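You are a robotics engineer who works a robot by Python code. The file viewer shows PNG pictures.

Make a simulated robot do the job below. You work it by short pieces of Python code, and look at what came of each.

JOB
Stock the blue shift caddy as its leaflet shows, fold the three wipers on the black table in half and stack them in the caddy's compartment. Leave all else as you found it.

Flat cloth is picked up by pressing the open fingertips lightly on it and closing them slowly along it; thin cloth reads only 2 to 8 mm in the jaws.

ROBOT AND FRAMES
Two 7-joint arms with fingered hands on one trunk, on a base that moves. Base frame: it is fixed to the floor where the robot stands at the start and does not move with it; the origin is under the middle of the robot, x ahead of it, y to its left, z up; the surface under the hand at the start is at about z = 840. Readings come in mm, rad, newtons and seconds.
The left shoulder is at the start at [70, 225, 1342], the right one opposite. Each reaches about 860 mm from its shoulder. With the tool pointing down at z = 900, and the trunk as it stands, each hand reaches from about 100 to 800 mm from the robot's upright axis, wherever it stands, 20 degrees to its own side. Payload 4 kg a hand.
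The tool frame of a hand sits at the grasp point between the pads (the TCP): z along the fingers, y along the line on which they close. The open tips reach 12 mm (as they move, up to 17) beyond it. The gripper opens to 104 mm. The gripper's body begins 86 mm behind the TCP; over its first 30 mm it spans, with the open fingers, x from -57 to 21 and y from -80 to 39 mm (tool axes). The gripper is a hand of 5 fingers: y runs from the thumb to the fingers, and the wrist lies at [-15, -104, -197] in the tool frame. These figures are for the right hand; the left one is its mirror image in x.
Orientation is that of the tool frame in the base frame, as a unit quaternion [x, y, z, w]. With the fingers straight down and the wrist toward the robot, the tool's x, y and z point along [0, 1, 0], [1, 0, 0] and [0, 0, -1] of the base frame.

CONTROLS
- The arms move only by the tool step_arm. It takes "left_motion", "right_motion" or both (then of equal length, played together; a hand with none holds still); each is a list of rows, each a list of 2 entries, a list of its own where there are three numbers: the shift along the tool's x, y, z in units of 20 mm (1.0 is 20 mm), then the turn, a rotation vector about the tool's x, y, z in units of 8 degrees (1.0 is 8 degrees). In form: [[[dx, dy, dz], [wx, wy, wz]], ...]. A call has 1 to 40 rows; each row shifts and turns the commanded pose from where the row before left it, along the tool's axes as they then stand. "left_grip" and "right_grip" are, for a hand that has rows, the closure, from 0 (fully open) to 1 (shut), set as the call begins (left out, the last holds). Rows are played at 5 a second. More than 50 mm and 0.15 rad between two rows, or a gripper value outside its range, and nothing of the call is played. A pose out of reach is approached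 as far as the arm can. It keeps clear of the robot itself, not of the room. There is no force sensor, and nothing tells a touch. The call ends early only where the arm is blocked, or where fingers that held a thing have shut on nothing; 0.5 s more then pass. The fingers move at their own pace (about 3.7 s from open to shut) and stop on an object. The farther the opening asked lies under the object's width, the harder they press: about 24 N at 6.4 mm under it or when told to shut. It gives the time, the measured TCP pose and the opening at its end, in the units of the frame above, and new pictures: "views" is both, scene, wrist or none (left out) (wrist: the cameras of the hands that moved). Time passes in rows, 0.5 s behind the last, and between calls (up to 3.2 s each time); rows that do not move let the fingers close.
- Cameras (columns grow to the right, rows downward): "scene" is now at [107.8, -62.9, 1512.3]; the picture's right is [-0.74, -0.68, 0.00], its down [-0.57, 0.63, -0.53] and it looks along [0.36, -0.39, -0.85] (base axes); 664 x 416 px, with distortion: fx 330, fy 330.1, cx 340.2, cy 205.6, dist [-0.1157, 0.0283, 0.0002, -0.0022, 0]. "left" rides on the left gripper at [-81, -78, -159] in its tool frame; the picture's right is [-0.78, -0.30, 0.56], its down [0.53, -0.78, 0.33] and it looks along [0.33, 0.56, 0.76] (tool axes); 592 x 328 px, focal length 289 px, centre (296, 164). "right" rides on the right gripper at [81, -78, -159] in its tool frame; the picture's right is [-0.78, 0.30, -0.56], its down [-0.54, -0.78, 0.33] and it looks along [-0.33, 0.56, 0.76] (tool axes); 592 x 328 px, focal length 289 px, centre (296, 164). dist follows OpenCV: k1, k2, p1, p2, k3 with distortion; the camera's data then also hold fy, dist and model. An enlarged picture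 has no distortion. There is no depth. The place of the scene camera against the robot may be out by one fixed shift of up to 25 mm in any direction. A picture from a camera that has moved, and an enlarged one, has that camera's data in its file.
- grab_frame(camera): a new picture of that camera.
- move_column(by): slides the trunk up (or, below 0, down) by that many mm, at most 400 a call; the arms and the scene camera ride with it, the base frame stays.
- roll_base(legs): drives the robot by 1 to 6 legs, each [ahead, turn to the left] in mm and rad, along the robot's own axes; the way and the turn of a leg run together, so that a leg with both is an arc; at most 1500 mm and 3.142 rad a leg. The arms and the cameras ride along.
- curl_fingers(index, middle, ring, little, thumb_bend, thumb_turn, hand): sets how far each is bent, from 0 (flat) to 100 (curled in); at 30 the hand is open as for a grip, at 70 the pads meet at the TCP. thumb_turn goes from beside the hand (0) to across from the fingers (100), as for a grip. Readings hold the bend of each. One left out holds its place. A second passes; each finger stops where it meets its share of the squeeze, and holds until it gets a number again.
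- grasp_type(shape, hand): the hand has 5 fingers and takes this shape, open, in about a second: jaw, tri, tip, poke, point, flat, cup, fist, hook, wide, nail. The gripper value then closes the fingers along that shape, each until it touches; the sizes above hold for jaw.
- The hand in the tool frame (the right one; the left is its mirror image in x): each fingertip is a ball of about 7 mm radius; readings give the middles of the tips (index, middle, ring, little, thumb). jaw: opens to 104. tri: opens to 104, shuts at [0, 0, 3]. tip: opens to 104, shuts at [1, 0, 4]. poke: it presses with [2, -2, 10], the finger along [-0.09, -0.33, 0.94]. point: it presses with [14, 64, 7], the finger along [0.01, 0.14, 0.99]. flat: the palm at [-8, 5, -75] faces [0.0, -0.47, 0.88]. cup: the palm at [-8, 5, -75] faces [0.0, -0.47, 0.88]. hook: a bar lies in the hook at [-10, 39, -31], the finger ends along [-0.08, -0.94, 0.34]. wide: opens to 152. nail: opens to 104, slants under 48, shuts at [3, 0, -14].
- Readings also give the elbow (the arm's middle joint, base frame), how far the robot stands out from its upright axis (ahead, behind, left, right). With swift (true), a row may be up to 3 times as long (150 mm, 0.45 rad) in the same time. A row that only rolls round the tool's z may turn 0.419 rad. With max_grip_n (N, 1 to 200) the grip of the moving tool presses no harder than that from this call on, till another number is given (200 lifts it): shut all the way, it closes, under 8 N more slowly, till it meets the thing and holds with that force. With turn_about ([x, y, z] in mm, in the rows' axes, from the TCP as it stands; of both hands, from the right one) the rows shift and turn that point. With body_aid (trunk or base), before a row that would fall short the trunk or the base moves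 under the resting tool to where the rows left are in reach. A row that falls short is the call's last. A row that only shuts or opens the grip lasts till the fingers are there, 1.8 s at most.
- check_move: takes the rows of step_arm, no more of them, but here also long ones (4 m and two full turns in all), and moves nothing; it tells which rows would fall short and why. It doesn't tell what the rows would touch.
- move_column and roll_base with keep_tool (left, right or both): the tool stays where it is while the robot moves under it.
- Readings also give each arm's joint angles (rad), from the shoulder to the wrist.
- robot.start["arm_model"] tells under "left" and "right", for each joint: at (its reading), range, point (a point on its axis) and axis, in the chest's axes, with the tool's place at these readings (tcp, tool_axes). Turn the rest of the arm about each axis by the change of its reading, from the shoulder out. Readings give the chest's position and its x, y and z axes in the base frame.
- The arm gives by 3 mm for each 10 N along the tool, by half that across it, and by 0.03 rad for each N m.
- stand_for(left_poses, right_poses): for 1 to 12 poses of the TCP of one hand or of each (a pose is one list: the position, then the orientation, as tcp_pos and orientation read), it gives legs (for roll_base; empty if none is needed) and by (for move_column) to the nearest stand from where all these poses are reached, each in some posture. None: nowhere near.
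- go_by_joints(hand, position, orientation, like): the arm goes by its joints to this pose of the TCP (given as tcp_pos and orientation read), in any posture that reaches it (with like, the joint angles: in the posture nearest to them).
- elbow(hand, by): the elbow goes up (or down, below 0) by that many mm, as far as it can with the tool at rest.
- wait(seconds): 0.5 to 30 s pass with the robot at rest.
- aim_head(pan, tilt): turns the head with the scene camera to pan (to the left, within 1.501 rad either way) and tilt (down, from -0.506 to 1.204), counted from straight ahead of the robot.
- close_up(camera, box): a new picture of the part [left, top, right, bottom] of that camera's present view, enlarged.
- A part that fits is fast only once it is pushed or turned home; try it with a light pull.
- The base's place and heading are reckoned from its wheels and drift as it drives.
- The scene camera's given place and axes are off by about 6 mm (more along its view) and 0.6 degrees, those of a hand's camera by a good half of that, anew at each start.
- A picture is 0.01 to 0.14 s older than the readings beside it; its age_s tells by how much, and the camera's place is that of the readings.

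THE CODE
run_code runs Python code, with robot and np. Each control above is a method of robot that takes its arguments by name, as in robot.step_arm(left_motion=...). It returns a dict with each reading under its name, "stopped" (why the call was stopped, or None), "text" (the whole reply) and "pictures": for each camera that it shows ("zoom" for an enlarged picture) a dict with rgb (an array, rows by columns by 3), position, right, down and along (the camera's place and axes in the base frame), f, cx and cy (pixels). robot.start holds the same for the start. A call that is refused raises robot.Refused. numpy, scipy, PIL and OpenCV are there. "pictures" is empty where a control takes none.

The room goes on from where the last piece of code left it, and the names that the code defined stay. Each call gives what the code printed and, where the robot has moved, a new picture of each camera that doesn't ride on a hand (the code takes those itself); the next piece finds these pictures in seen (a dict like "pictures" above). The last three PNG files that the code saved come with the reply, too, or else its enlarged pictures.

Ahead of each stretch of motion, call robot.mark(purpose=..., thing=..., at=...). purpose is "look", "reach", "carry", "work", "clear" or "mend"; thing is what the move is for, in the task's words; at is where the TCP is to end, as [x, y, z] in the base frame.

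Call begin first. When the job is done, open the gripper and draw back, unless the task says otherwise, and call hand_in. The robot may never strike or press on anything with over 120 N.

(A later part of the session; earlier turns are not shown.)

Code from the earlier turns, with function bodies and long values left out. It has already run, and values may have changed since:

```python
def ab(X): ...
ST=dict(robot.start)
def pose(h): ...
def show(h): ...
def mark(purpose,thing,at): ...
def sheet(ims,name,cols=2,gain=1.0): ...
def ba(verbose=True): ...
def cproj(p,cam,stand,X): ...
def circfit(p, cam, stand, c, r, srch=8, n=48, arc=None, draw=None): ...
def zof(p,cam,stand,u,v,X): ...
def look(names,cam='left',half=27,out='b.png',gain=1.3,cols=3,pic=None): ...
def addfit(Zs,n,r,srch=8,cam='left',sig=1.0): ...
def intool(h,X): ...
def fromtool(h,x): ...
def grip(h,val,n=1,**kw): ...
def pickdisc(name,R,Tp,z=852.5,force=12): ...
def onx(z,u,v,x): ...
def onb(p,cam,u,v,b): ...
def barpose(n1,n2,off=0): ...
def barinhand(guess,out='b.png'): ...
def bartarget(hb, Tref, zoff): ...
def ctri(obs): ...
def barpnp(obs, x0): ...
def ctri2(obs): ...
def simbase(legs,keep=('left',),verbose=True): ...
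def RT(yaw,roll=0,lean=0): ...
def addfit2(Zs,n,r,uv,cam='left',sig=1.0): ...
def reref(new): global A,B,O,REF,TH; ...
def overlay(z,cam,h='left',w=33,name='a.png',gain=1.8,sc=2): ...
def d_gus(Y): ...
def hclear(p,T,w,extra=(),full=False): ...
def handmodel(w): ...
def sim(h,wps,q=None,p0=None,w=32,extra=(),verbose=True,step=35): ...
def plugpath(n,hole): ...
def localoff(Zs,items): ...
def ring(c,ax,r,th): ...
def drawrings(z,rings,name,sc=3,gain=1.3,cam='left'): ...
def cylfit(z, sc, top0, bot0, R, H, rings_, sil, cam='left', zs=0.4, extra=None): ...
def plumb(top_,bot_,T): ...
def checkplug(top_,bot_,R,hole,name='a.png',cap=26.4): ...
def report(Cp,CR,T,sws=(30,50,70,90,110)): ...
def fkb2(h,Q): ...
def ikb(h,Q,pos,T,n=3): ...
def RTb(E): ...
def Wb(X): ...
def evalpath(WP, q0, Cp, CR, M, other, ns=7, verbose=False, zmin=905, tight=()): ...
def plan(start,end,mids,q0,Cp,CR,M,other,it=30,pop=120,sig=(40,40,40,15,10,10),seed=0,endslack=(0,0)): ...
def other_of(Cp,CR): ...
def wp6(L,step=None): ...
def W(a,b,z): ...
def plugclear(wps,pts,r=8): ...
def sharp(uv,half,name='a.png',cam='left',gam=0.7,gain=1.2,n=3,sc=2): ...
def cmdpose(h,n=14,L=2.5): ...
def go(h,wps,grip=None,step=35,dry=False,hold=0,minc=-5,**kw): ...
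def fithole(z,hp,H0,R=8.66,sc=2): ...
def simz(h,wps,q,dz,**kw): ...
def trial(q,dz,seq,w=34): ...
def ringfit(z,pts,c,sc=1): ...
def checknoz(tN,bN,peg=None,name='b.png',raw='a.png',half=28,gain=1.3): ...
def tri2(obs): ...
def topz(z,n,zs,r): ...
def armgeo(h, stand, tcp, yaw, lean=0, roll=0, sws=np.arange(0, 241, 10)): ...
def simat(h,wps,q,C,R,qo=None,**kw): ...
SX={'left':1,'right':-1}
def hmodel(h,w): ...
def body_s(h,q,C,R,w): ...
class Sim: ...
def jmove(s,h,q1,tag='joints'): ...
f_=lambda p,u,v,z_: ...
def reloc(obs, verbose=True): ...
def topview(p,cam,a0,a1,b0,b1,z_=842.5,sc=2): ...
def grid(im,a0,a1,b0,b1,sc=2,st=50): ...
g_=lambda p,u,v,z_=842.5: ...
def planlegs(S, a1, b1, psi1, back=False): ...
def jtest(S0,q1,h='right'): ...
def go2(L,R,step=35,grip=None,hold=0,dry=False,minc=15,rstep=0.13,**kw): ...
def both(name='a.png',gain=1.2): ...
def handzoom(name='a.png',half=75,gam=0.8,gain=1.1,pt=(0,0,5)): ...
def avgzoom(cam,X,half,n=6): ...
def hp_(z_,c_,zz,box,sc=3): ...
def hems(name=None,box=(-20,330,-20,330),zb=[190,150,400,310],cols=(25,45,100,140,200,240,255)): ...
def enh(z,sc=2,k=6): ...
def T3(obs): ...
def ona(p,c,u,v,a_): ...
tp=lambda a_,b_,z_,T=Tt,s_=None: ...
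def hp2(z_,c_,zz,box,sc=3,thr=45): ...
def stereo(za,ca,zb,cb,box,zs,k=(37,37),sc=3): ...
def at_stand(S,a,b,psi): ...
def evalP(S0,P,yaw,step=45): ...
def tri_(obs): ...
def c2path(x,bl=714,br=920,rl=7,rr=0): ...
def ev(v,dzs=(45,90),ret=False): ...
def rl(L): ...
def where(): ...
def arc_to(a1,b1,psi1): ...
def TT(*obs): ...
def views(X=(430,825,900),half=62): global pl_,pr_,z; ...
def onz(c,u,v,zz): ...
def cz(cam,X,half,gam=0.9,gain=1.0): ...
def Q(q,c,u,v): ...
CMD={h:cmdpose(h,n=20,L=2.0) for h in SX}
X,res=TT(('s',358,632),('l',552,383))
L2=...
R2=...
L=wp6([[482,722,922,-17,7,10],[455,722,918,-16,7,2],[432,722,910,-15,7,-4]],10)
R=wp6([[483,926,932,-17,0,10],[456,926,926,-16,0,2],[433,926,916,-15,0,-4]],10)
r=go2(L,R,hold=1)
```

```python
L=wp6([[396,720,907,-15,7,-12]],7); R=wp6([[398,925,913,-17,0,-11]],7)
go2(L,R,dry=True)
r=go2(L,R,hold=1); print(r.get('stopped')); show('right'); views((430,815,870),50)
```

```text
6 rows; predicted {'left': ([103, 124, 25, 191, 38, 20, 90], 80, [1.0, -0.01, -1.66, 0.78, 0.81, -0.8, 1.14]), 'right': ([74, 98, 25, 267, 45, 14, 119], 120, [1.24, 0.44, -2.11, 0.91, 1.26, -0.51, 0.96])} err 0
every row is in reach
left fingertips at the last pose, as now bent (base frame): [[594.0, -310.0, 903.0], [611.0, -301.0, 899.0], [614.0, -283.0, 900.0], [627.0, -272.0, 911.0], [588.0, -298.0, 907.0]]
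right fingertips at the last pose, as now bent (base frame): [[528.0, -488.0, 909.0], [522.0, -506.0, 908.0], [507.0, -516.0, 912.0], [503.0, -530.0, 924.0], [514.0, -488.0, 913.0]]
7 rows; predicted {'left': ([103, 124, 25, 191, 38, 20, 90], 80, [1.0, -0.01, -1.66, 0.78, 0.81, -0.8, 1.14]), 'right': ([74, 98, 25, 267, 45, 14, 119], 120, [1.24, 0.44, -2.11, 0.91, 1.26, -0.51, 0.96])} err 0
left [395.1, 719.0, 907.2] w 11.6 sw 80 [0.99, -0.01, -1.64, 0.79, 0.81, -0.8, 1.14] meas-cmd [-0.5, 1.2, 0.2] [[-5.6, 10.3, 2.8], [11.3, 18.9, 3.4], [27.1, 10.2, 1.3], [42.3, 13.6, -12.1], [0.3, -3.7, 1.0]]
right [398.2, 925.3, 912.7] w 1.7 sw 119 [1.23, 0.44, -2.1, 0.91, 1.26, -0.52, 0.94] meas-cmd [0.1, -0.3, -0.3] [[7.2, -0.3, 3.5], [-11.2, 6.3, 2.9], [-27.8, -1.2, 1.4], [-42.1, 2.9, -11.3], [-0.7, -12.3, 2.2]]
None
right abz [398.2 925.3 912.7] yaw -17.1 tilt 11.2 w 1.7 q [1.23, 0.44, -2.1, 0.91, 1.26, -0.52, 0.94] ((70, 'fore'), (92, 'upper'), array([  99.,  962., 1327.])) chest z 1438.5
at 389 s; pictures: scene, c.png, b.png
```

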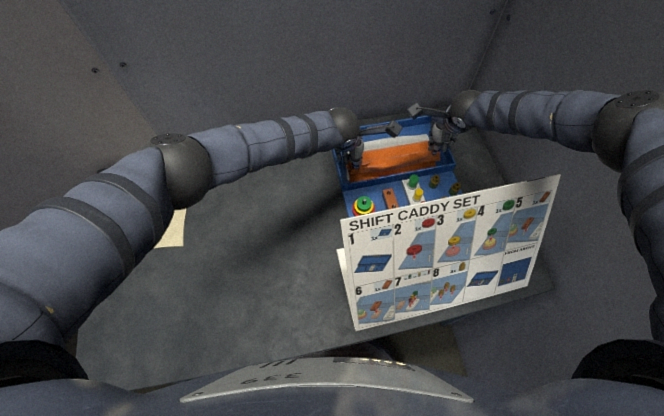

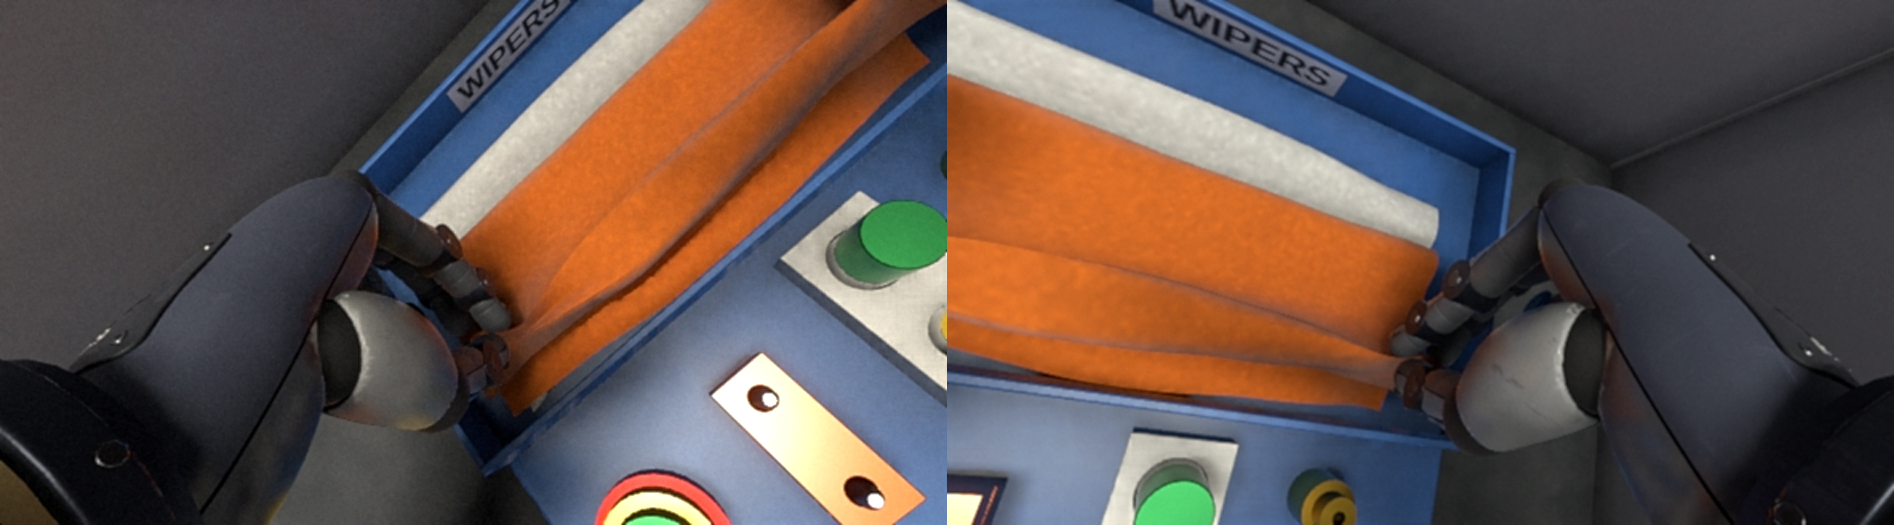

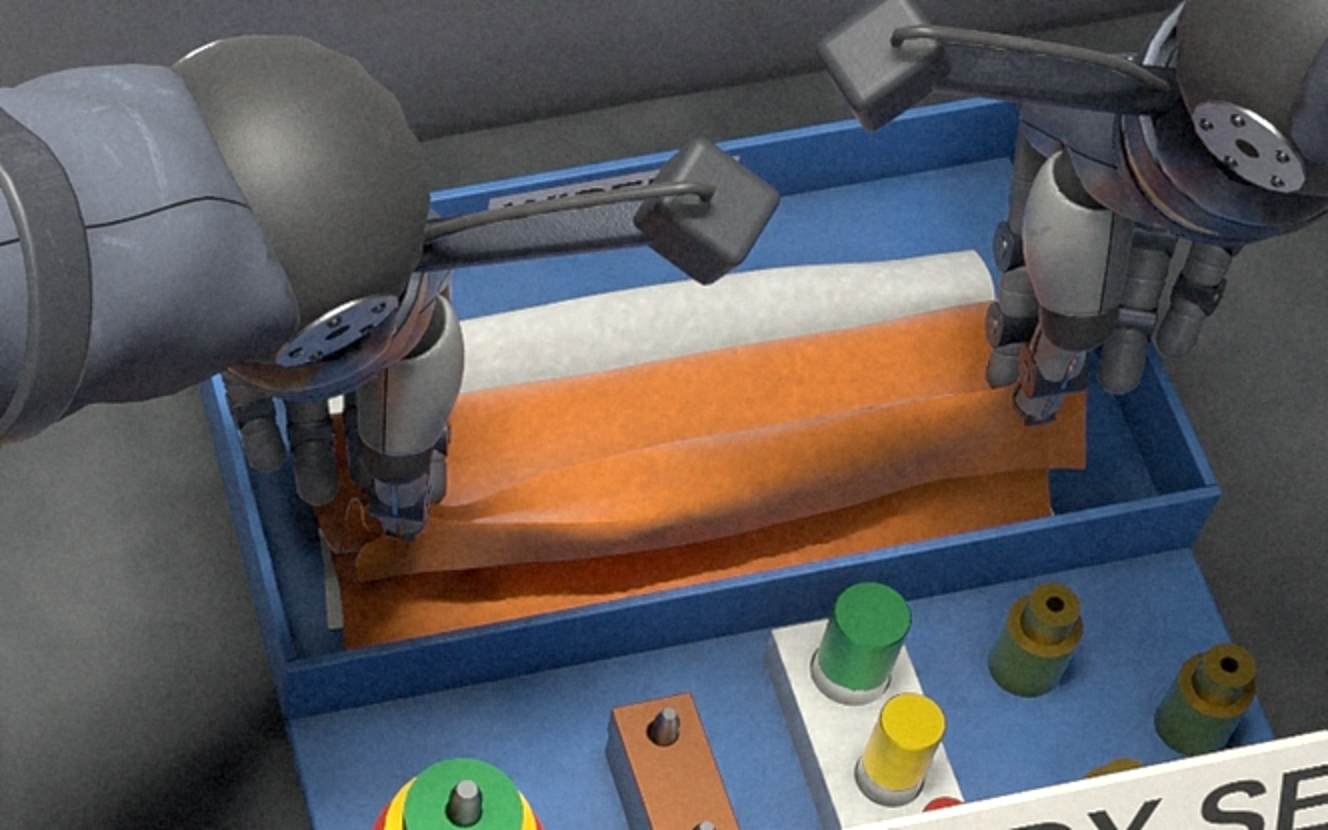

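```python
print('TL',TT(('s',357,584),('l',492,399)))
print('fold',[onz(*o,872)[:2] for o in [('s',460,393),('s',700,355),('s',985,302),('l',462,238),('l',600,110),('r',950,76),('r',1200,165),('r',1436,252)]])
print('BL',onz('l',514,415,852),'BR',onz('r',1381,410,852),TT(('r',1381,410),('l',929,62)))
for zz in (865,875,885): print(zz,'flap s',[onz(*o,zz)[:2] for o in [('s',460,569),('s',600,556),('s',760,529),('s',900,484),('s',1085,468)]])
for zz in (865,875,885): print(zz,'flap l',[onz(*o,zz)[:2] for o in [('l',560,333),('l',640,277),('l',740,185),('l',850,75),('l',915,25)]])
for zz in (865,875,885): print(zz,'flap r',[onz(*o,zz)[:2] for o in [('r',960,320),('r',1100,343),('r',1250,362),('r',1340,377),('r',1395,393)]])
qa,ia=cz('scene',(396,712,895),14,0.7); qb,ib=cz('scene',(398,925,895),14,0.7); sheet([ia,ib],'a.png',cols=2)
```

```text
TL ([381.9, 701.3, 886.1], [0.5, 0.5])
fold [[455.3, 755.6], [452.5, 838.4], [452.2, 939.7], [459.1, 736.7], [455.5, 832.5], [461.0, 742.1], [459.7, 825.7], [456.2, 947.7]]
BL [375.7, 694.4, 852.0] BR [369.9, 941.0, 852.0] ([370.0, 943.9, 845.5], [0.4, 0.4])
865 flap s [[392.3, 739.4], [387.0, 785.3], [385.4, 839.4], [392.0, 890.0], [384.3, 952.0]]
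875 flap s [[386.3, 737.2], [381.0, 782.4], [379.4, 835.7], [385.9, 885.7], [378.4, 946.9]]
885 flap s [[380.2, 734.9], [375.0, 779.5], [373.5, 832.1], [379.9, 881.4], [372.5, 941.7]]
865 flap l [[388.0, 741.4], [382.1, 786.7], [382.5, 846.2], [385.7, 909.9], [382.8, 940.0]]
875 flap l [[385.9, 742.5], [380.3, 785.8], [380.7, 842.6], [383.7, 903.5], [381.0, 932.2]]
885 flap l [[383.8, 743.6], [378.4, 784.8], [378.8, 839.0], [381.7, 897.0], [379.1, 924.4]]
865 flap r [[379.4, 770.3], [379.6, 812.0], [382.3, 868.0], [382.6, 910.4], [379.5, 941.0]]
875 flap r [[379.4, 773.1], [379.6, 812.9], [382.1, 866.4], [382.4, 906.8], [379.5, 936.0]]
885 flap r [[379.4, 775.9], [379.6, 813.8], [382.0, 864.7], [382.3, 903.2], [379.5, 930.9]]
at 389 s; pictures: a.png
```

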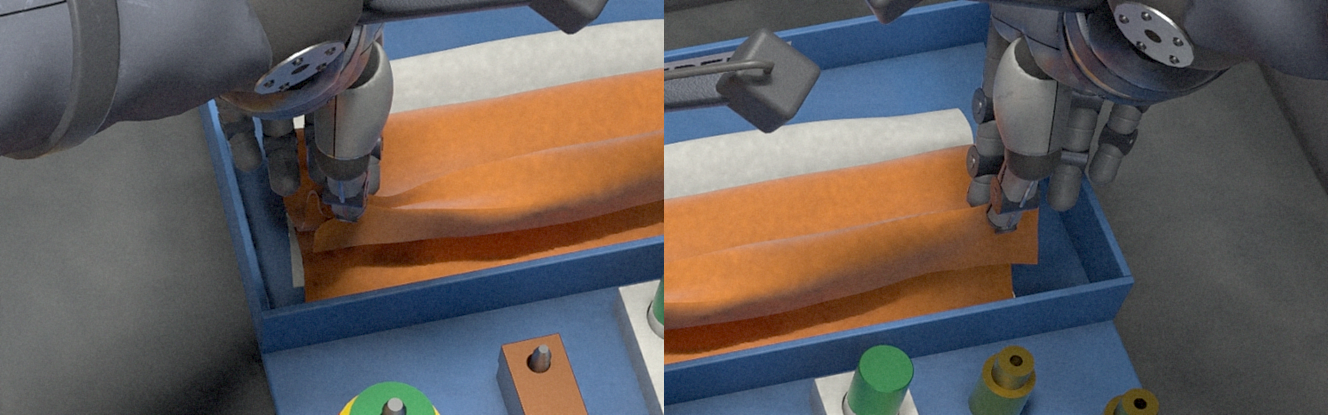

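```python
L=wp6([[393,720,889,-15,5,-12],[402,720,881,-15,3,-9],[426,720,879,-15,1,-2]],5); R=wp6([[395,925,894,-17,0,-11],[404,925,887,-16,0,-8],[430,925,885,-15,0,-2]],5)
r=go2(L,R,hold=1); print(r.get('stopped')); show('right'); views((430,815,870),50)
```

```text
14 rows; predicted {'left': ([71, 116, 17, 173, 26, 15, 92], 83, [0.95, -0.14, -1.74, 0.54, 0.59, -0.67, 1.26]), 'right': ([47, 106, 17, 251, 46, 10, 122], 121, [1.13, 0.34, -2.11, 0.71, 1.04, -0.34, 1.11])} err 0
left [425.1, 719.5, 879.8] w 11.6 sw 78 [0.92, -0.13, -1.65, 0.56, 0.52, -0.69, 1.23] meas-cmd [-0.7, 0.8, 0.8] [[-5.6, 10.3, 2.8], [11.3, 18.9, 3.4], [27.1, 10.2, 1.3], [42.3, 13.6, -12.1], [0.3, -3.7, 1.0]]
right [430.2, 924.8, 884.1] w 1.7 sw 119 [1.12, 0.34, -2.08, 0.7, 1.06, -0.35, 1.07] meas-cmd [0.2, 0.1, -0.9] [[7.2, -0.3, 3.5], [-11.2, 6.3, 2.9], [-27.8, -1.2, 1.4], [-42.1, 2.9, -11.3], [-0.7, -12.3, 2.2]]
None
right abz [430.2 924.8 884.1] yaw -14.9 tilt 2.3 w 1.7 q [1.12, 0.34, -2.08, 0.7, 1.06, -0.35, 1.07] ((42, 'fore'), (112, 'fing'), array([ 102.,  931., 1293.])) chest z 1438.7
at 392 s; pictures: scene, c.png, b.png
```

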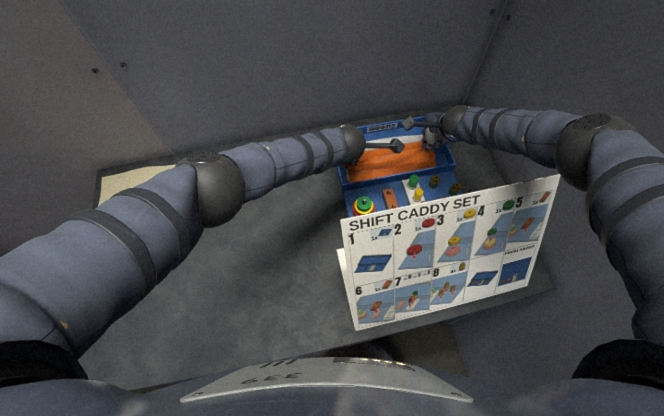

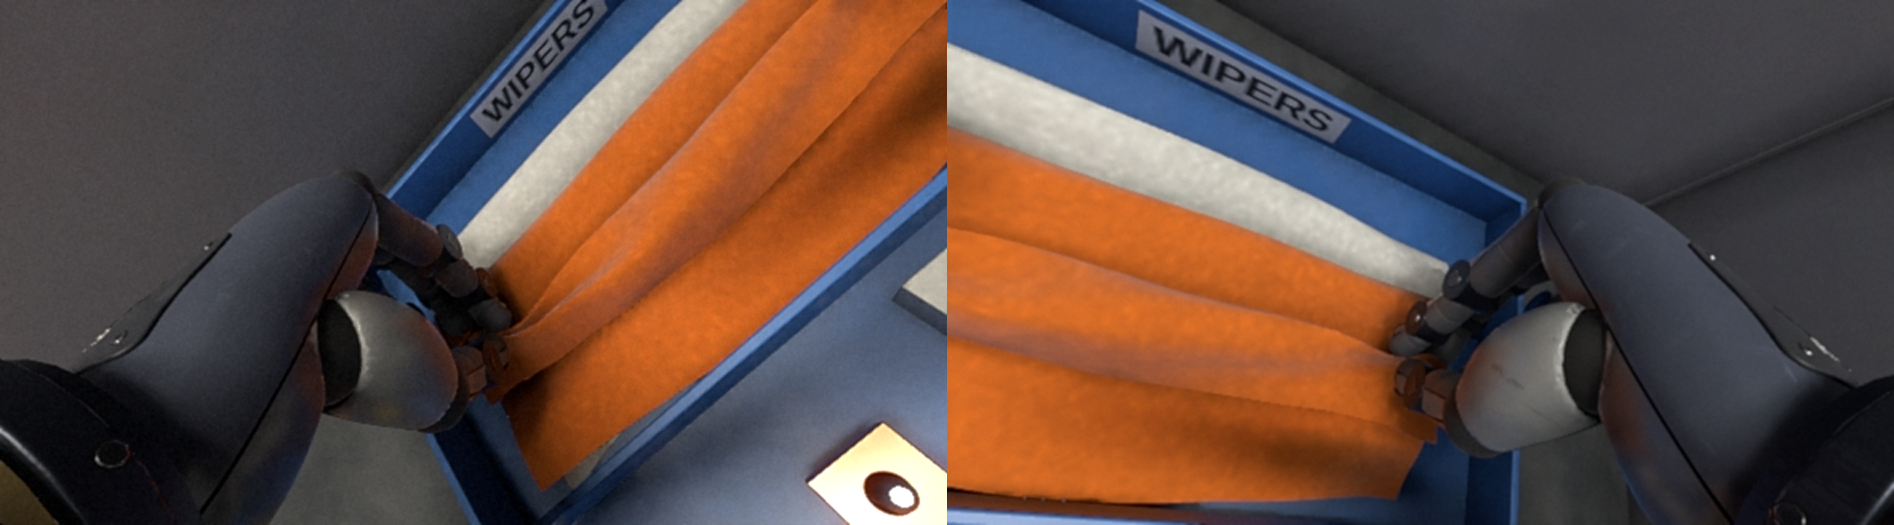

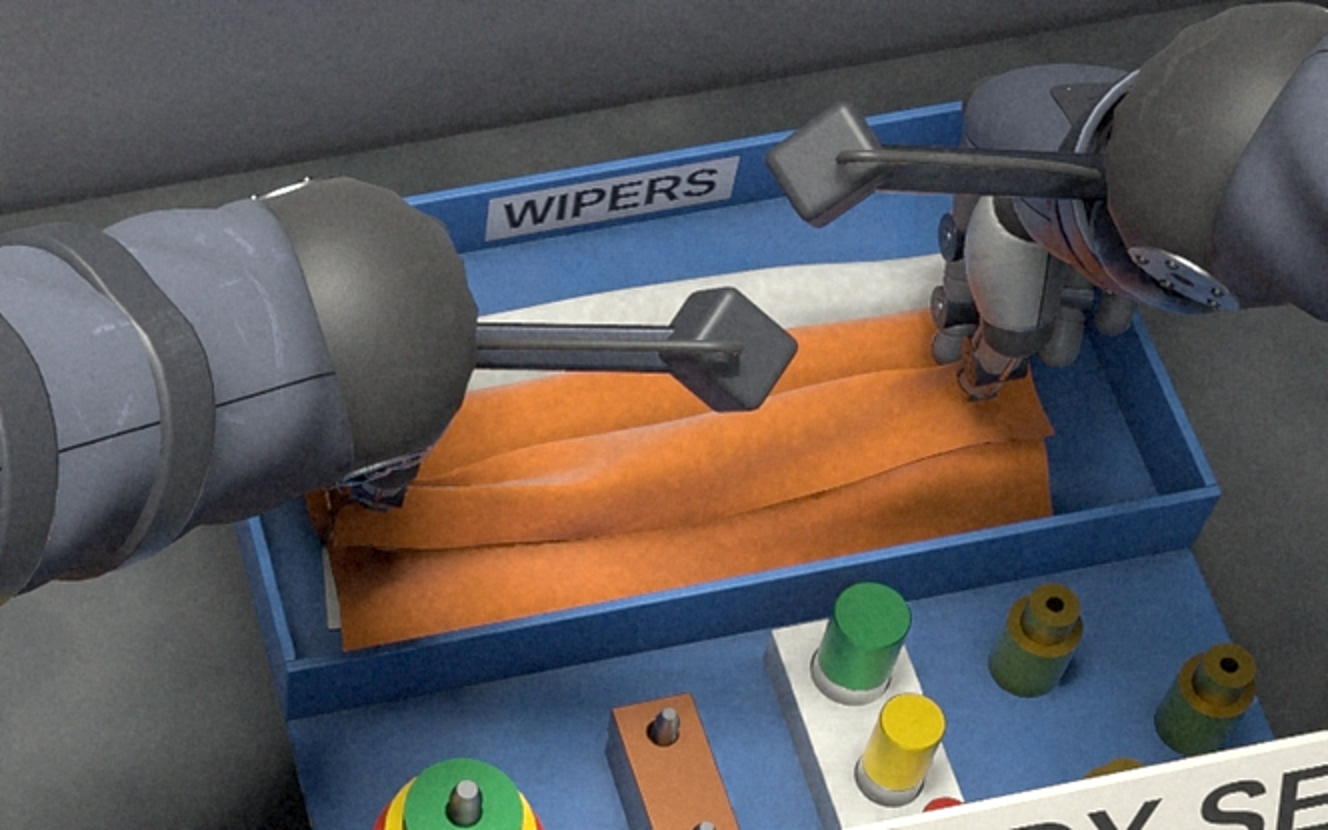

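```python
mark('mend','orange wiper',W(441,721,896))
L=wp6([[440,721,930,-17,4,0],[452,722,972,-19,5,3]],16)+wp6([[480,722,945,-19,5,11],[506,722,918,-19,5,18],[480,722,915,-21,4,9],[441,721,897,-24,2,-2]],10)
R=wp6([[443,925,938,-17,0,0],[454,926,982,-19,0,3]],16)+wp6([[482,926,956,-18,0,11],[507,926,929,-17,0,18],[481,926,924,-16,1,9],[441,925,905,-15,2,-2]],10)
go2(L,R,dry=True)
r=go2(L,R,hold=1); print(r.get('stopped')); show('right'); views((430,815,870),50)
```

```text
23 rows; predicted {'left': ([84, 47, 22, 174, 30, 14, 91], 81, [0.97, -0.09, -1.65, 0.57, 0.68, -0.6, 0.98]), 'right': ([42, 55, 22, 235, 40, 11, 113], 123, [1.19, 0.33, -2.16, 0.74, 1.07, -0.39, 1.11])} err 0
every row is in reach
left fingertips at the last pose, as now bent (base frame): [[635.0, -327.0, 894.0], [653.0, -321.0, 893.0], [659.0, -304.0, 895.0], [671.0, -295.0, 907.0], [630.0, -314.0, 896.0]]
right fingertips at the last pose, as now bent (base frame): [[569.0, -502.0, 901.0], [564.0, -521.0, 901.0], [549.0, -531.0, 904.0], [544.0, -544.0, 918.0], [555.0, -502.0, 903.0]]
24 rows; predicted {'left': ([84, 47, 22, 174, 30, 14, 91], 81, [0.97, -0.09, -1.65, 0.57, 0.68, -0.6, 0.98]), 'right': ([42, 55, 22, 235, 40, 11, 113], 123, [1.19, 0.33, -2.16, 0.74, 1.07, -0.39, 1.11])} err 0
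left [439.6, 720.5, 897.5] w 11.6 sw 81 [0.97, -0.08, -1.66, 0.59, 0.7, -0.6, 0.97] meas-cmd [-1.2, 1.0, 0.5] [[-5.6, 10.3, 2.8], [11.3, 18.9, 3.4], [27.1, 10.2, 1.3], [42.3, 13.6, -12.1], [0.3, -3.7, 1.0]]
right [441.3, 923.9, 903.9] w 1.7 sw 120 [1.18, 0.33, -2.12, 0.73, 1.08, -0.39, 1.06] meas-cmd [0.7, 0.9, -1.1] [[7.2, -0.3, 3.5], [-11.2, 6.3, 2.9], [-27.8, -1.2, 1.4], [-42.1, 2.9, -11.3], [-0.7, -12.3, 2.2]]
None
right abz [441.3 923.9 903.9] yaw -14.6 tilt 2.9 w 1.7 q [1.18, 0.33, -2.12, 0.73, 1.08, -0.39, 1.06] ((62, 'fore'), (101, 'fing'), array([ 110.,  930., 1307.])) chest z 1438.5
at 397 s; pictures: scene, c.png, b.png
```

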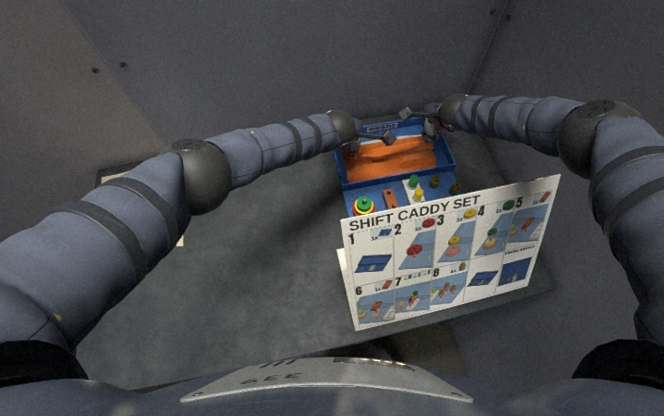

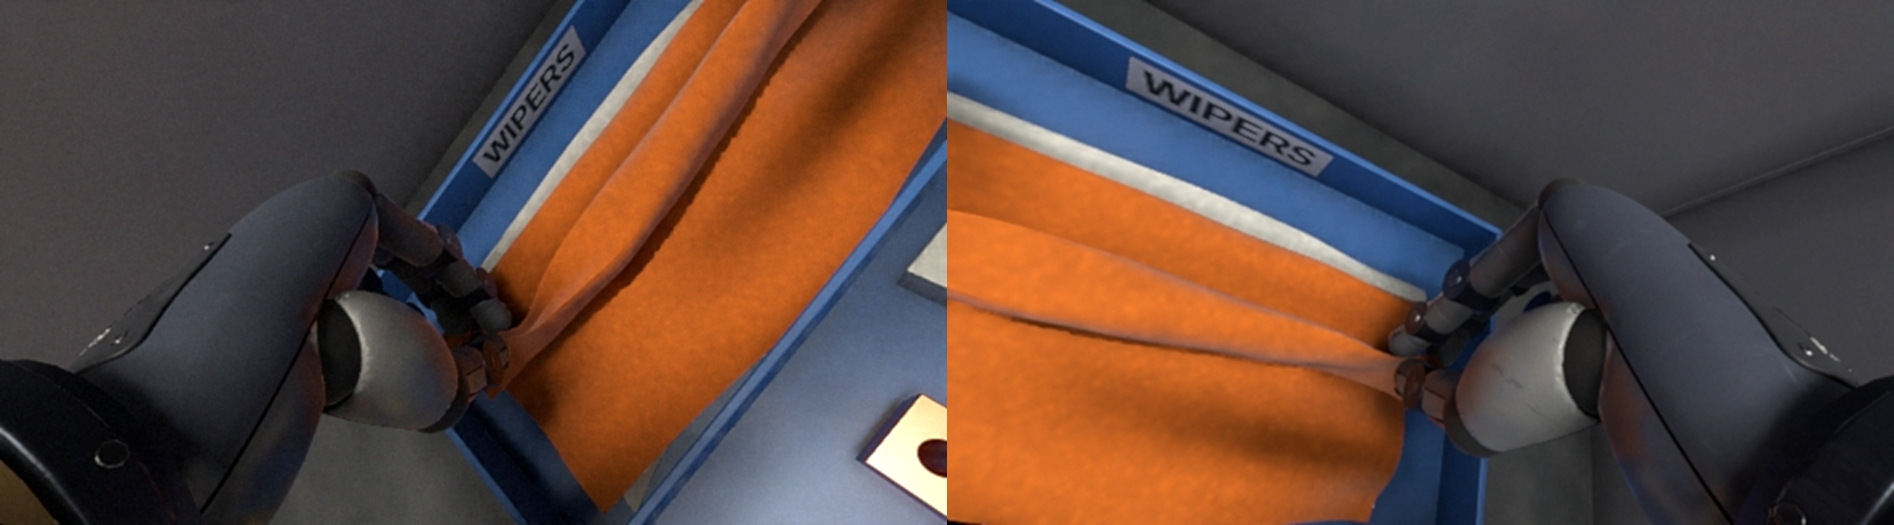

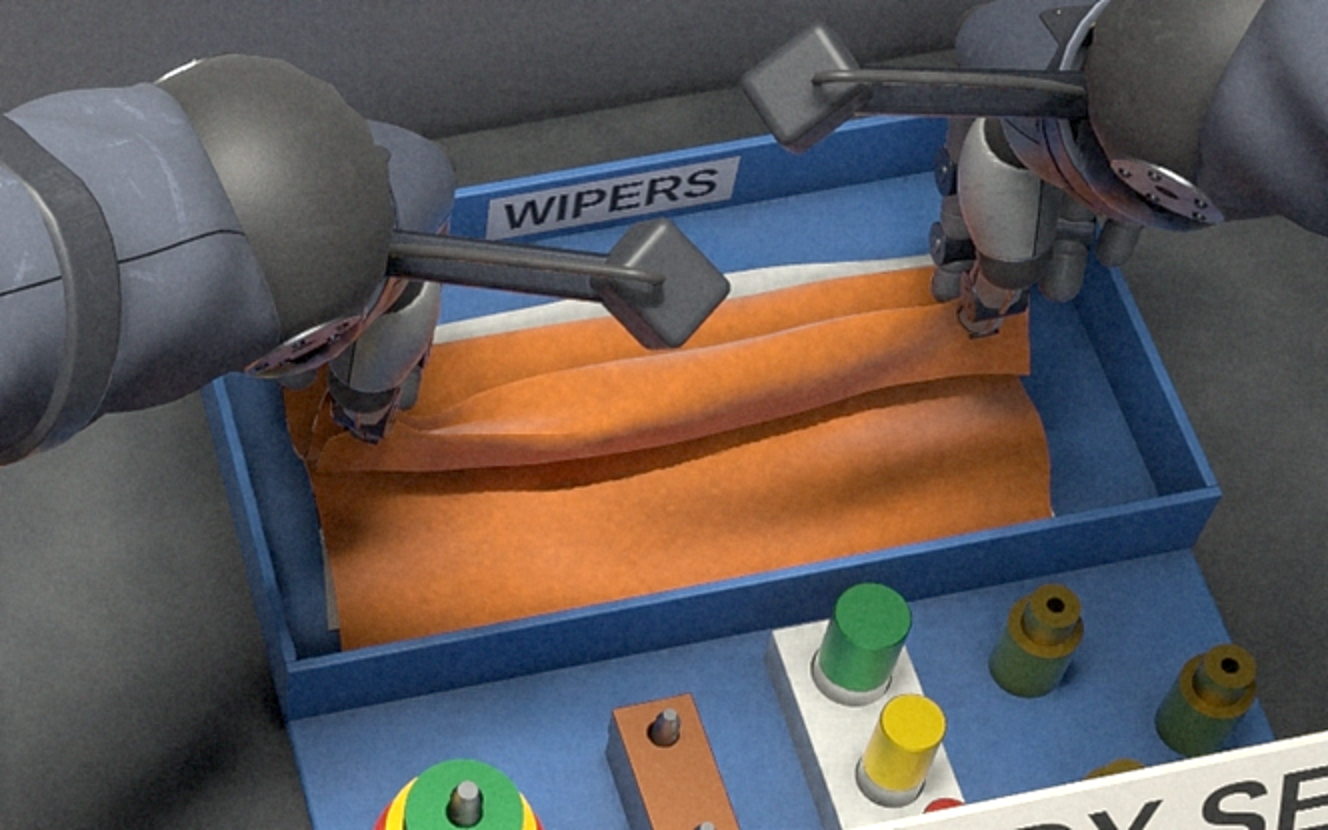

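```python
print('fold',[onz(*o,872)[:2] for o in [('s',440,344),('s',600,318),('s',800,283),('s',930,266),('l',492,272),('l',600,146),('r',950,118),('r',1200,212),('r',1420,304)]])
print('TL',TT(('s',317,472),('l',491,399)),'BL',onz('l',604,512,852))
L=wp6([[439,722,884,-26,1,-2],[445,723,875,-28,0,-1],[447,723,869,-29,0,0]],5); R=wp6([[440,924,892,-15,3,-2],[448,924,880,-15,5,-2],[451,923.5,870,-15,6,-1]],5)
S=Sim(); S.arms(L,R); go2(L,R,dry=True)
```

```text
fold [[476.8, 754.1], [475.2, 809.8], [474.3, 880.7], [471.3, 926.5], [478.4, 744.2], [472.1, 824.8], [481.3, 751.7], [480.4, 830.4], [474.2, 941.2]]
TL ([433.6, 700.6, 876.1], [0.9, 0.9]) BL [375.2, 695.3, 852.0]
arms0 | stand [-169.0, 542.0, 1438.0] -13 err 0
    l [439, 722, 884] y-26 leaf/wall/oth/body/lim/sv/q6 [87, 98, 30, 177, 26, 11, 116] sw 81 [0.95, -0.14, -1.66, 0.47, 0.73, -0.54, 0.89]
    r [440, 924, 892] y-15 leaf/wall/oth/body/lim/sv/q6 [57, 109, 30, 248, 44, 10, 131] sw 121 [1.15, 0.3, -2.12, 0.68, 1.06, -0.39, 1.08]
arms1 | stand [-169.0, 542.0, 1438.0] -13 err 0
    l [445, 723, 875] y-28 leaf/wall/oth/body/lim/sv/q6 [74, 92, 34, 168, 17, 4, 126] sw 79 [0.93, -0.23, -1.64, 0.26, 0.82, -0.44, 0.7]
    r [448, 924, 880] y-15 leaf/wall/oth/body/lim/sv/q6 [49, 100, 34, 233, 46, 8, 132] sw 120 [1.09, 0.21, -2.11, 0.49, 1.19, -0.38, 0.91]
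arms2 | stand [-169.0, 542.0, 1438.0] -13 err 1
    l [446, 722, 870] y-29 leaf/wall/oth/body/lim/sv/q6 [65, 92, 37, 160, 9, 0, 134] sw -180 [0.91, -0.29, -1.6, 0.13, 0.89, -0.36, 0.56]
    r [451, 923, 870] y-15 leaf/wall/oth/body/lim/sv/q6 [39, 98, 37, 221, 33, 5, 135] sw 119 [1.04, 0.15, -2.09, 0.36, 1.24, -0.35, 0.83]
9 rows; predicted {'left': ([65, 92, 30, 160, 9, 0, 116], -180, [0.91, -0.29, -1.6, 0.13, 0.89, -0.36, 0.56]), 'right': ([39, 98, 30, 221, 33, 5, 131], 119, [1.04, 0.15, -2.09, 0.36, 1.24, -0.35, 0.83])} err 1
every row is in reach
left fingertips at the last pose, as now bent (base frame): [[639.0, -331.0, 866.0], [658.0, -327.0, 866.0], [665.0, -310.0, 868.0], [677.0, -302.0, 881.0], [635.0, -318.0, 868.0]]
right fingertips at the last pose, as now bent (base frame): [[578.0, -504.0, 865.0], [573.0, -523.0, 867.0], [558.0, -532.0, 871.0], [554.0, -545.0, 885.0], [564.0, -504.0, 867.0]]
at 397 s; pictures: scene
```

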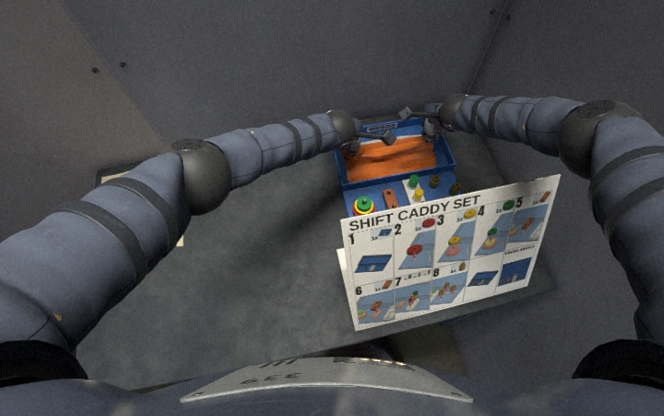

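```python
L=wp6([[430,722,886,-25,1,0],[429,722,879,-26,0,2],[441,723,868,-27,0,7]],5); R=wp6([[440,924,896,-15,3,-2],[441,924,889,-15,4,-1],[452,923.5,869,-15,6,2]],5)
S=Sim(); S.arms(L,R)
mark('work','orange wiper',W(441,723,868))
r=go2(L,R,hold=1); print(r.get('stopped')); show('right'); views((430,815,870),50)
for h in SX:
    p,T=pose(h); print(h,[ab(p+T@np.array(t)).round(1).tolist() for t in ST[h+'_fingertips']])
handzoom('a.png',half=65,gam=0.7,gain=1.05,pt=(0,-10,10))
```

```text
arms0 | stand [-169.0, 542.0, 1438.0] -13 err 0
    l [430, 722, 886] y-25 leaf/wall/oth/body/lim/sv/q6 [85, 109, 41, 178, 33, 16, 111] sw 82 [0.95, -0.08, -1.69, 0.62, 0.56, -0.59, 1.1]
    r [440, 924, 896] y-15 leaf/wall/oth/body/lim/sv/q6 [60, 108, 41, 250, 44, 11, 130] sw 121 [1.16, 0.31, -2.12, 0.7, 1.05, -0.4, 1.09]
arms1 | stand [-169.0, 542.0, 1438.0] -13 err 0
    l [429, 722, 879] y-26 leaf/wall/oth/body/lim/sv/q6 [77, 112, 46, 174, 32, 16, 114] sw 82 [0.93, -0.08, -1.71, 0.62, 0.48, -0.56, 1.16]
    r [441, 924, 889] y-15 leaf/wall/oth/body/lim/sv/q6 [54, 108, 46, 246, 44, 11, 131] sw 121 [1.14, 0.29, -2.13, 0.67, 0.99, -0.39, 1.14]
arms2 | stand [-169.0, 542.0, 1438.0] -13 err 0
    l [441, 723, 868] y-27 leaf/wall/oth/body/lim/sv/q6 [69, 104, 48, 164, 28, 14, 119] sw 82 [0.89, -0.12, -1.72, 0.5, 0.3, -0.44, 1.29]
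    r [452, 923, 869] y-15 leaf/wall/oth/body/lim/sv/q6 [34, 98, 48, 224, 41, 7, 133] sw 121 [1.05, 0.18, -2.13, 0.45, 0.98, -0.33, 1.13]
12 rows; predicted {'left': ([69, 104, 41, 164, 28, 14, 111], 82, [0.89, -0.12, -1.72, 0.5, 0.3, -0.44, 1.29]), 'right': ([34, 98, 41, 224, 41, 7, 130], 121, [1.05, 0.18, -2.13, 0.45, 0.98, -0.33, 1.13])} err 0
left [439.3, 722.4, 868.1] w 11.6 sw 77 [0.87, -0.1, -1.64, 0.52, 0.25, -0.46, 1.25] meas-cmd [-1.4, 1.1, 0.1] [[-5.6, 10.3, 2.8], [11.3, 18.9, 3.4], [27.1, 10.2, 1.3], [42.3, 13.6, -12.1], [0.3, -3.7, 1.0]]
right [452.6, 921.6, 868.1] w 1.7 sw 120 [1.04, 0.18, -2.11, 0.43, 1.0, -0.33, 1.08] meas-cmd [1.2, 1.6, -0.9] [[7.2, -0.3, 3.5], [-11.2, 6.3, 2.9], [-27.8, -1.2, 1.4], [-42.1, 2.9, -11.3], [-0.7, -12.3, 2.2]]
None
right abz [452.6 921.6 868.1] yaw -14.6 tilt 6.2 w 1.7 q [1.04, 0.18, -2.11, 0.43, 1.0, -0.33, 1.08] ((29, 'fore'), (92, 'fing'), array([ 111.,  878., 1265.])) chest z 1438.7
left [[446.2, 732.2, 866.6], [461.5, 721.0, 867.0], [460.7, 702.9, 868.1], [469.2, 690.1, 881.8], [436.3, 720.5, 866.7]]
right [[454.2, 915.0, 863.9], [455.9, 934.3, 866.6], [444.4, 948.2, 869.6], [444.7, 961.6, 883.8], [440.5, 919.4, 865.6]]
at 400 s; pictures: scene, c.png, b.png, a.png
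```

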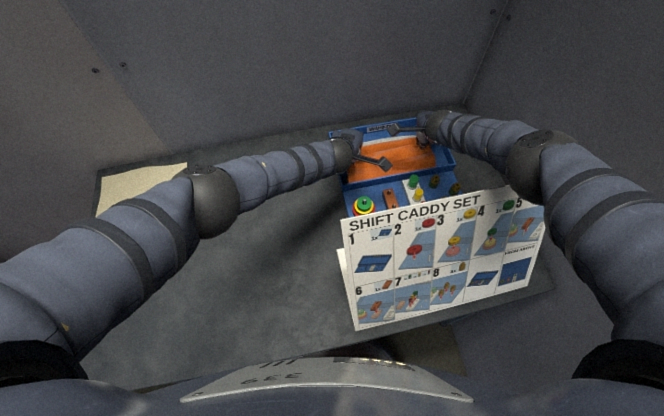

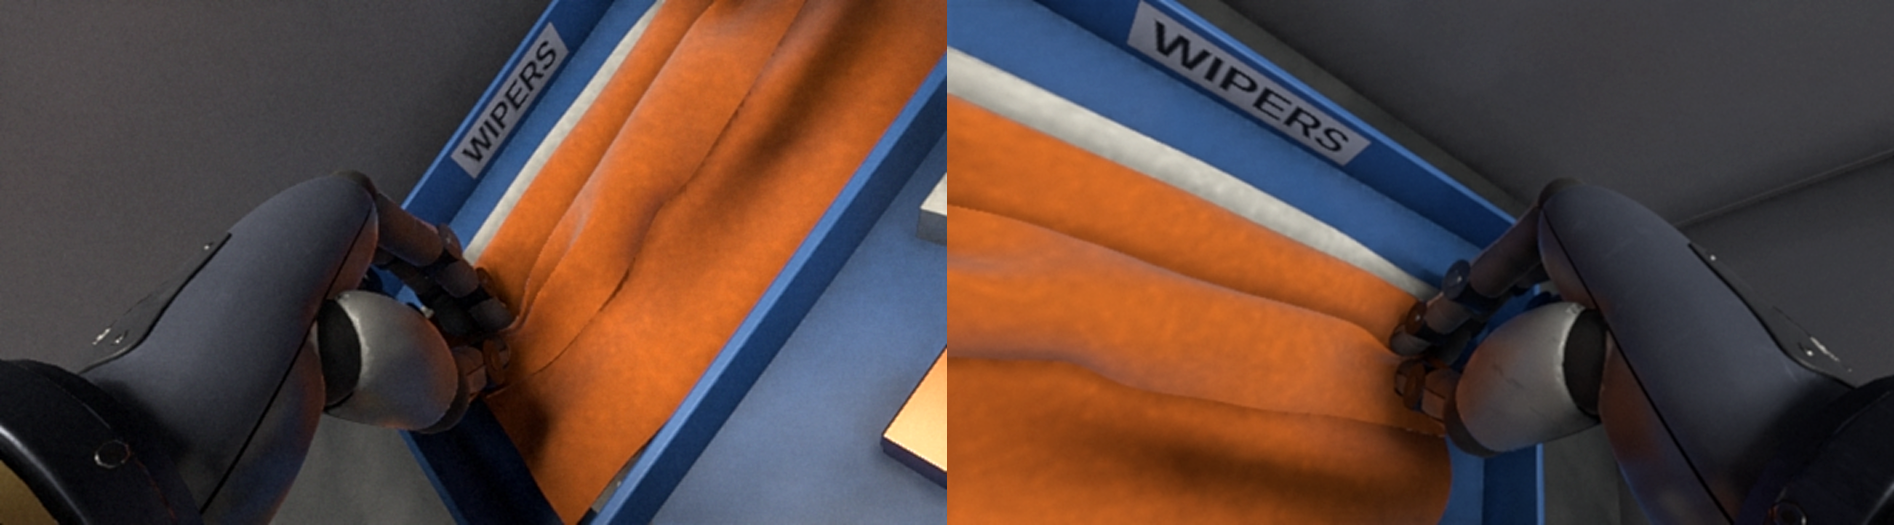

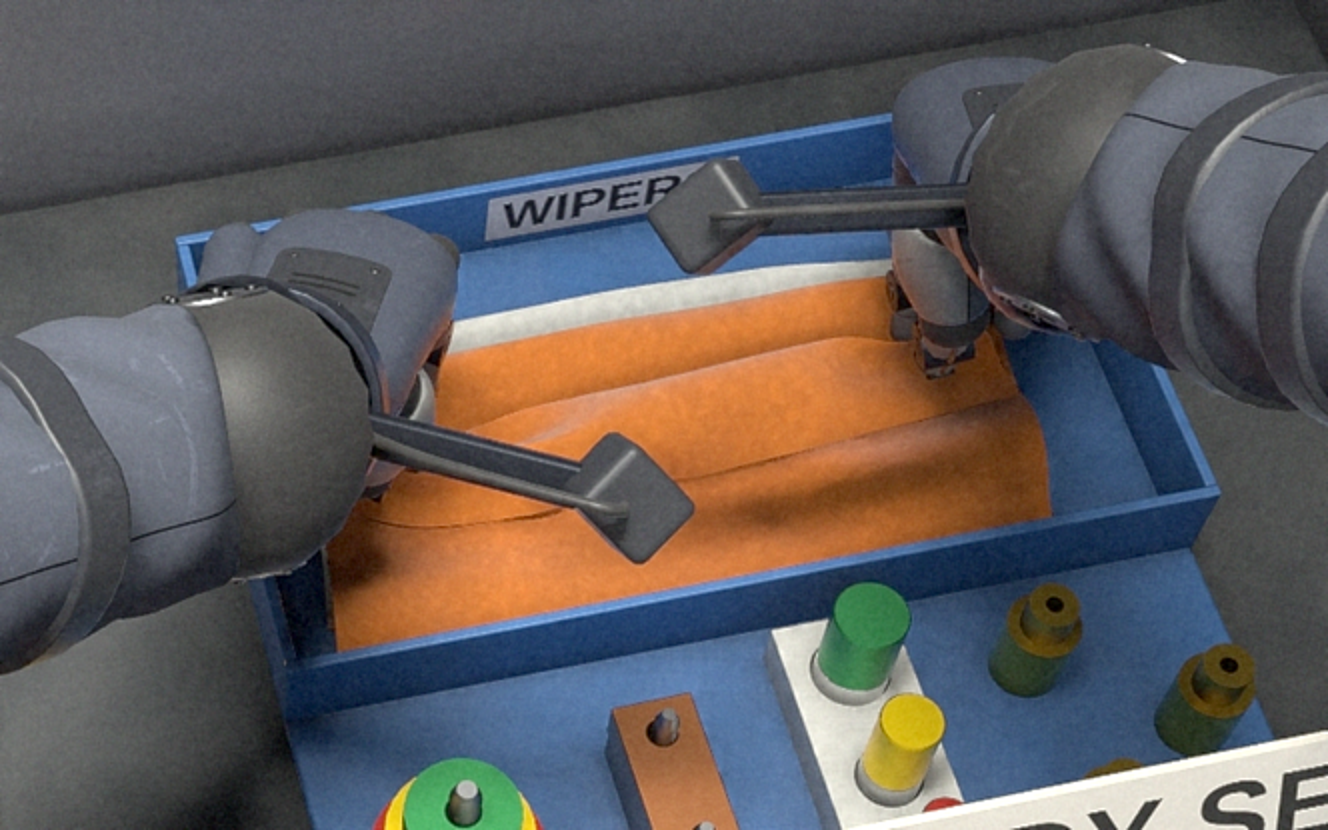

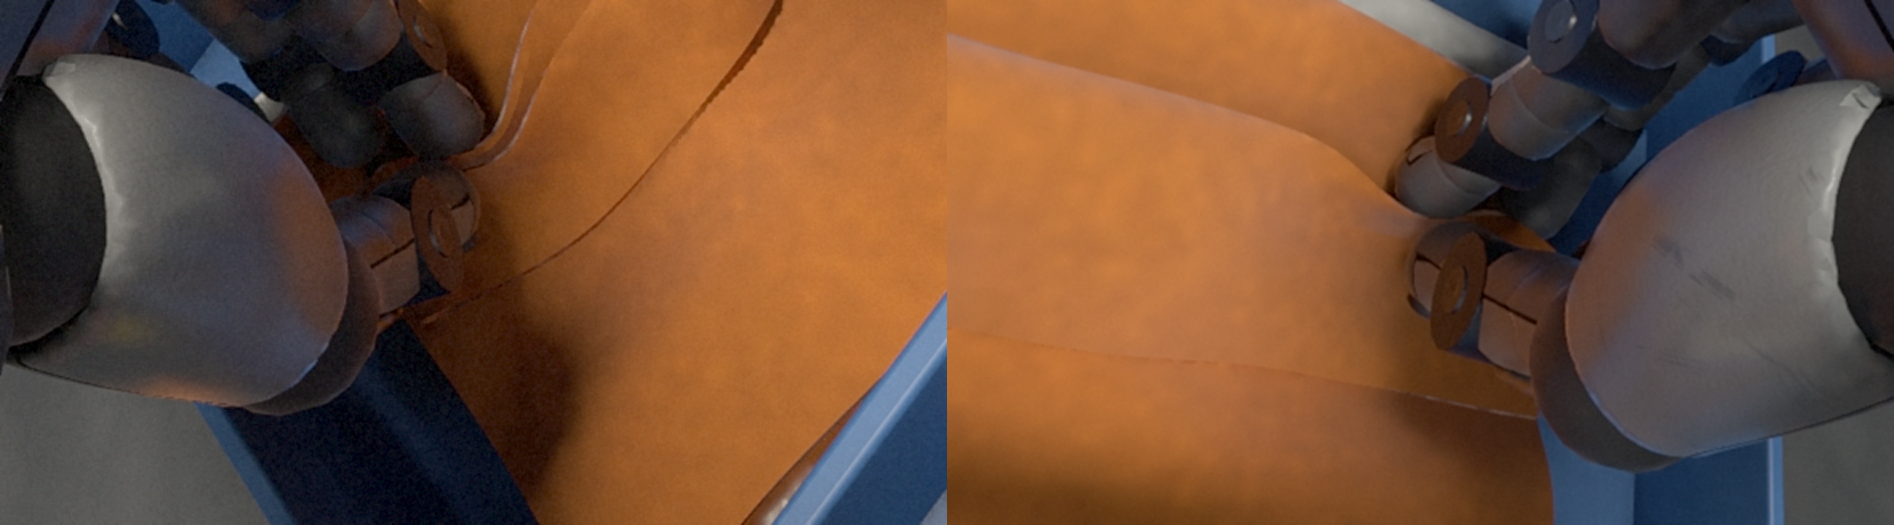

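```python
def bythumb(h,tgt,o,tip):
    T=RT(*o); return (W(*tgt)-T@np.array(tip),T)
off={h:pose(h)[0]-CMD[h][0] for h in SX}
tL=np.array([0.3,-3.7,1.5]); tR=np.array([0,-12.3,2.3]); tE=np.array([0,-32.5,2.8])
def cm(h,w): return (w[0]-off[h],w[1])
zt=863.2
L=[cm('left',bythumb('left',(435,720.5,zt),(-27,0,6),tL))]; R=[cm('right',bythumb('right',(439,920,zt),(-15,5,1.5),tR))]
r=go2(L,R,hold=1)
for h in SX:
    p,T=pose(h); print(h,'dz',round((p-CMD[h][0]-off[h])[2],1),[ab(p+T@np.array(t)).round(1).tolist() for t in ST[h+'_fingertips']])
handzoom('a.png',half=65,gam=0.7,gain=1.05,pt=(0,-10,10))
```

```text
2 rows; predicted {'left': ([66, 104, 50, 161, 27, 12, 126], 77, [0.87, -0.14, -1.64, 0.46, 0.32, -0.44, 1.19]), 'right': ([31, 100, 50, 223, 39, 6, 139], 120, [1.04, 0.19, -2.1, 0.43, 1.04, -0.31, 1.05])} err 0
left [439.2, 722.4, 866.2] w 11.6 sw 77 [0.87, -0.12, -1.64, 0.49, 0.31, -0.45, 1.2] meas-cmd [-0.3, 0.7, 1.2] [[-5.6, 10.3, 2.8], [11.3, 18.9, 3.4], [27.1, 10.2, 1.3], [42.3, 13.6, -12.1], [0.3, -3.7, 1.0]]
right [450.5, 924.5, 865.7] w 1.7 sw 120 [1.03, 0.18, -2.09, 0.4, 1.09, -0.31, 0.98] meas-cmd [0.4, 0.3, -1.0] [[7.2, -0.3, 3.5], [-11.2, 6.3, 2.9], [-27.8, -1.2, 1.4], [-42.1, 2.9, -11.3], [-0.7, -12.3, 2.2]]
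left dz 1.1 [[446.1, 732.2, 864.5], [461.4, 721.0, 864.7], [460.6, 702.9, 865.8], [469.3, 690.1, 879.4], [436.2, 720.5, 864.8]]
right dz -0.1 [[452.1, 917.8, 861.6], [453.8, 937.1, 863.9], [442.3, 951.1, 866.7], [442.6, 964.7, 880.7], [438.5, 922.2, 863.3]]
at 401 s; pictures: scene, a.png
```

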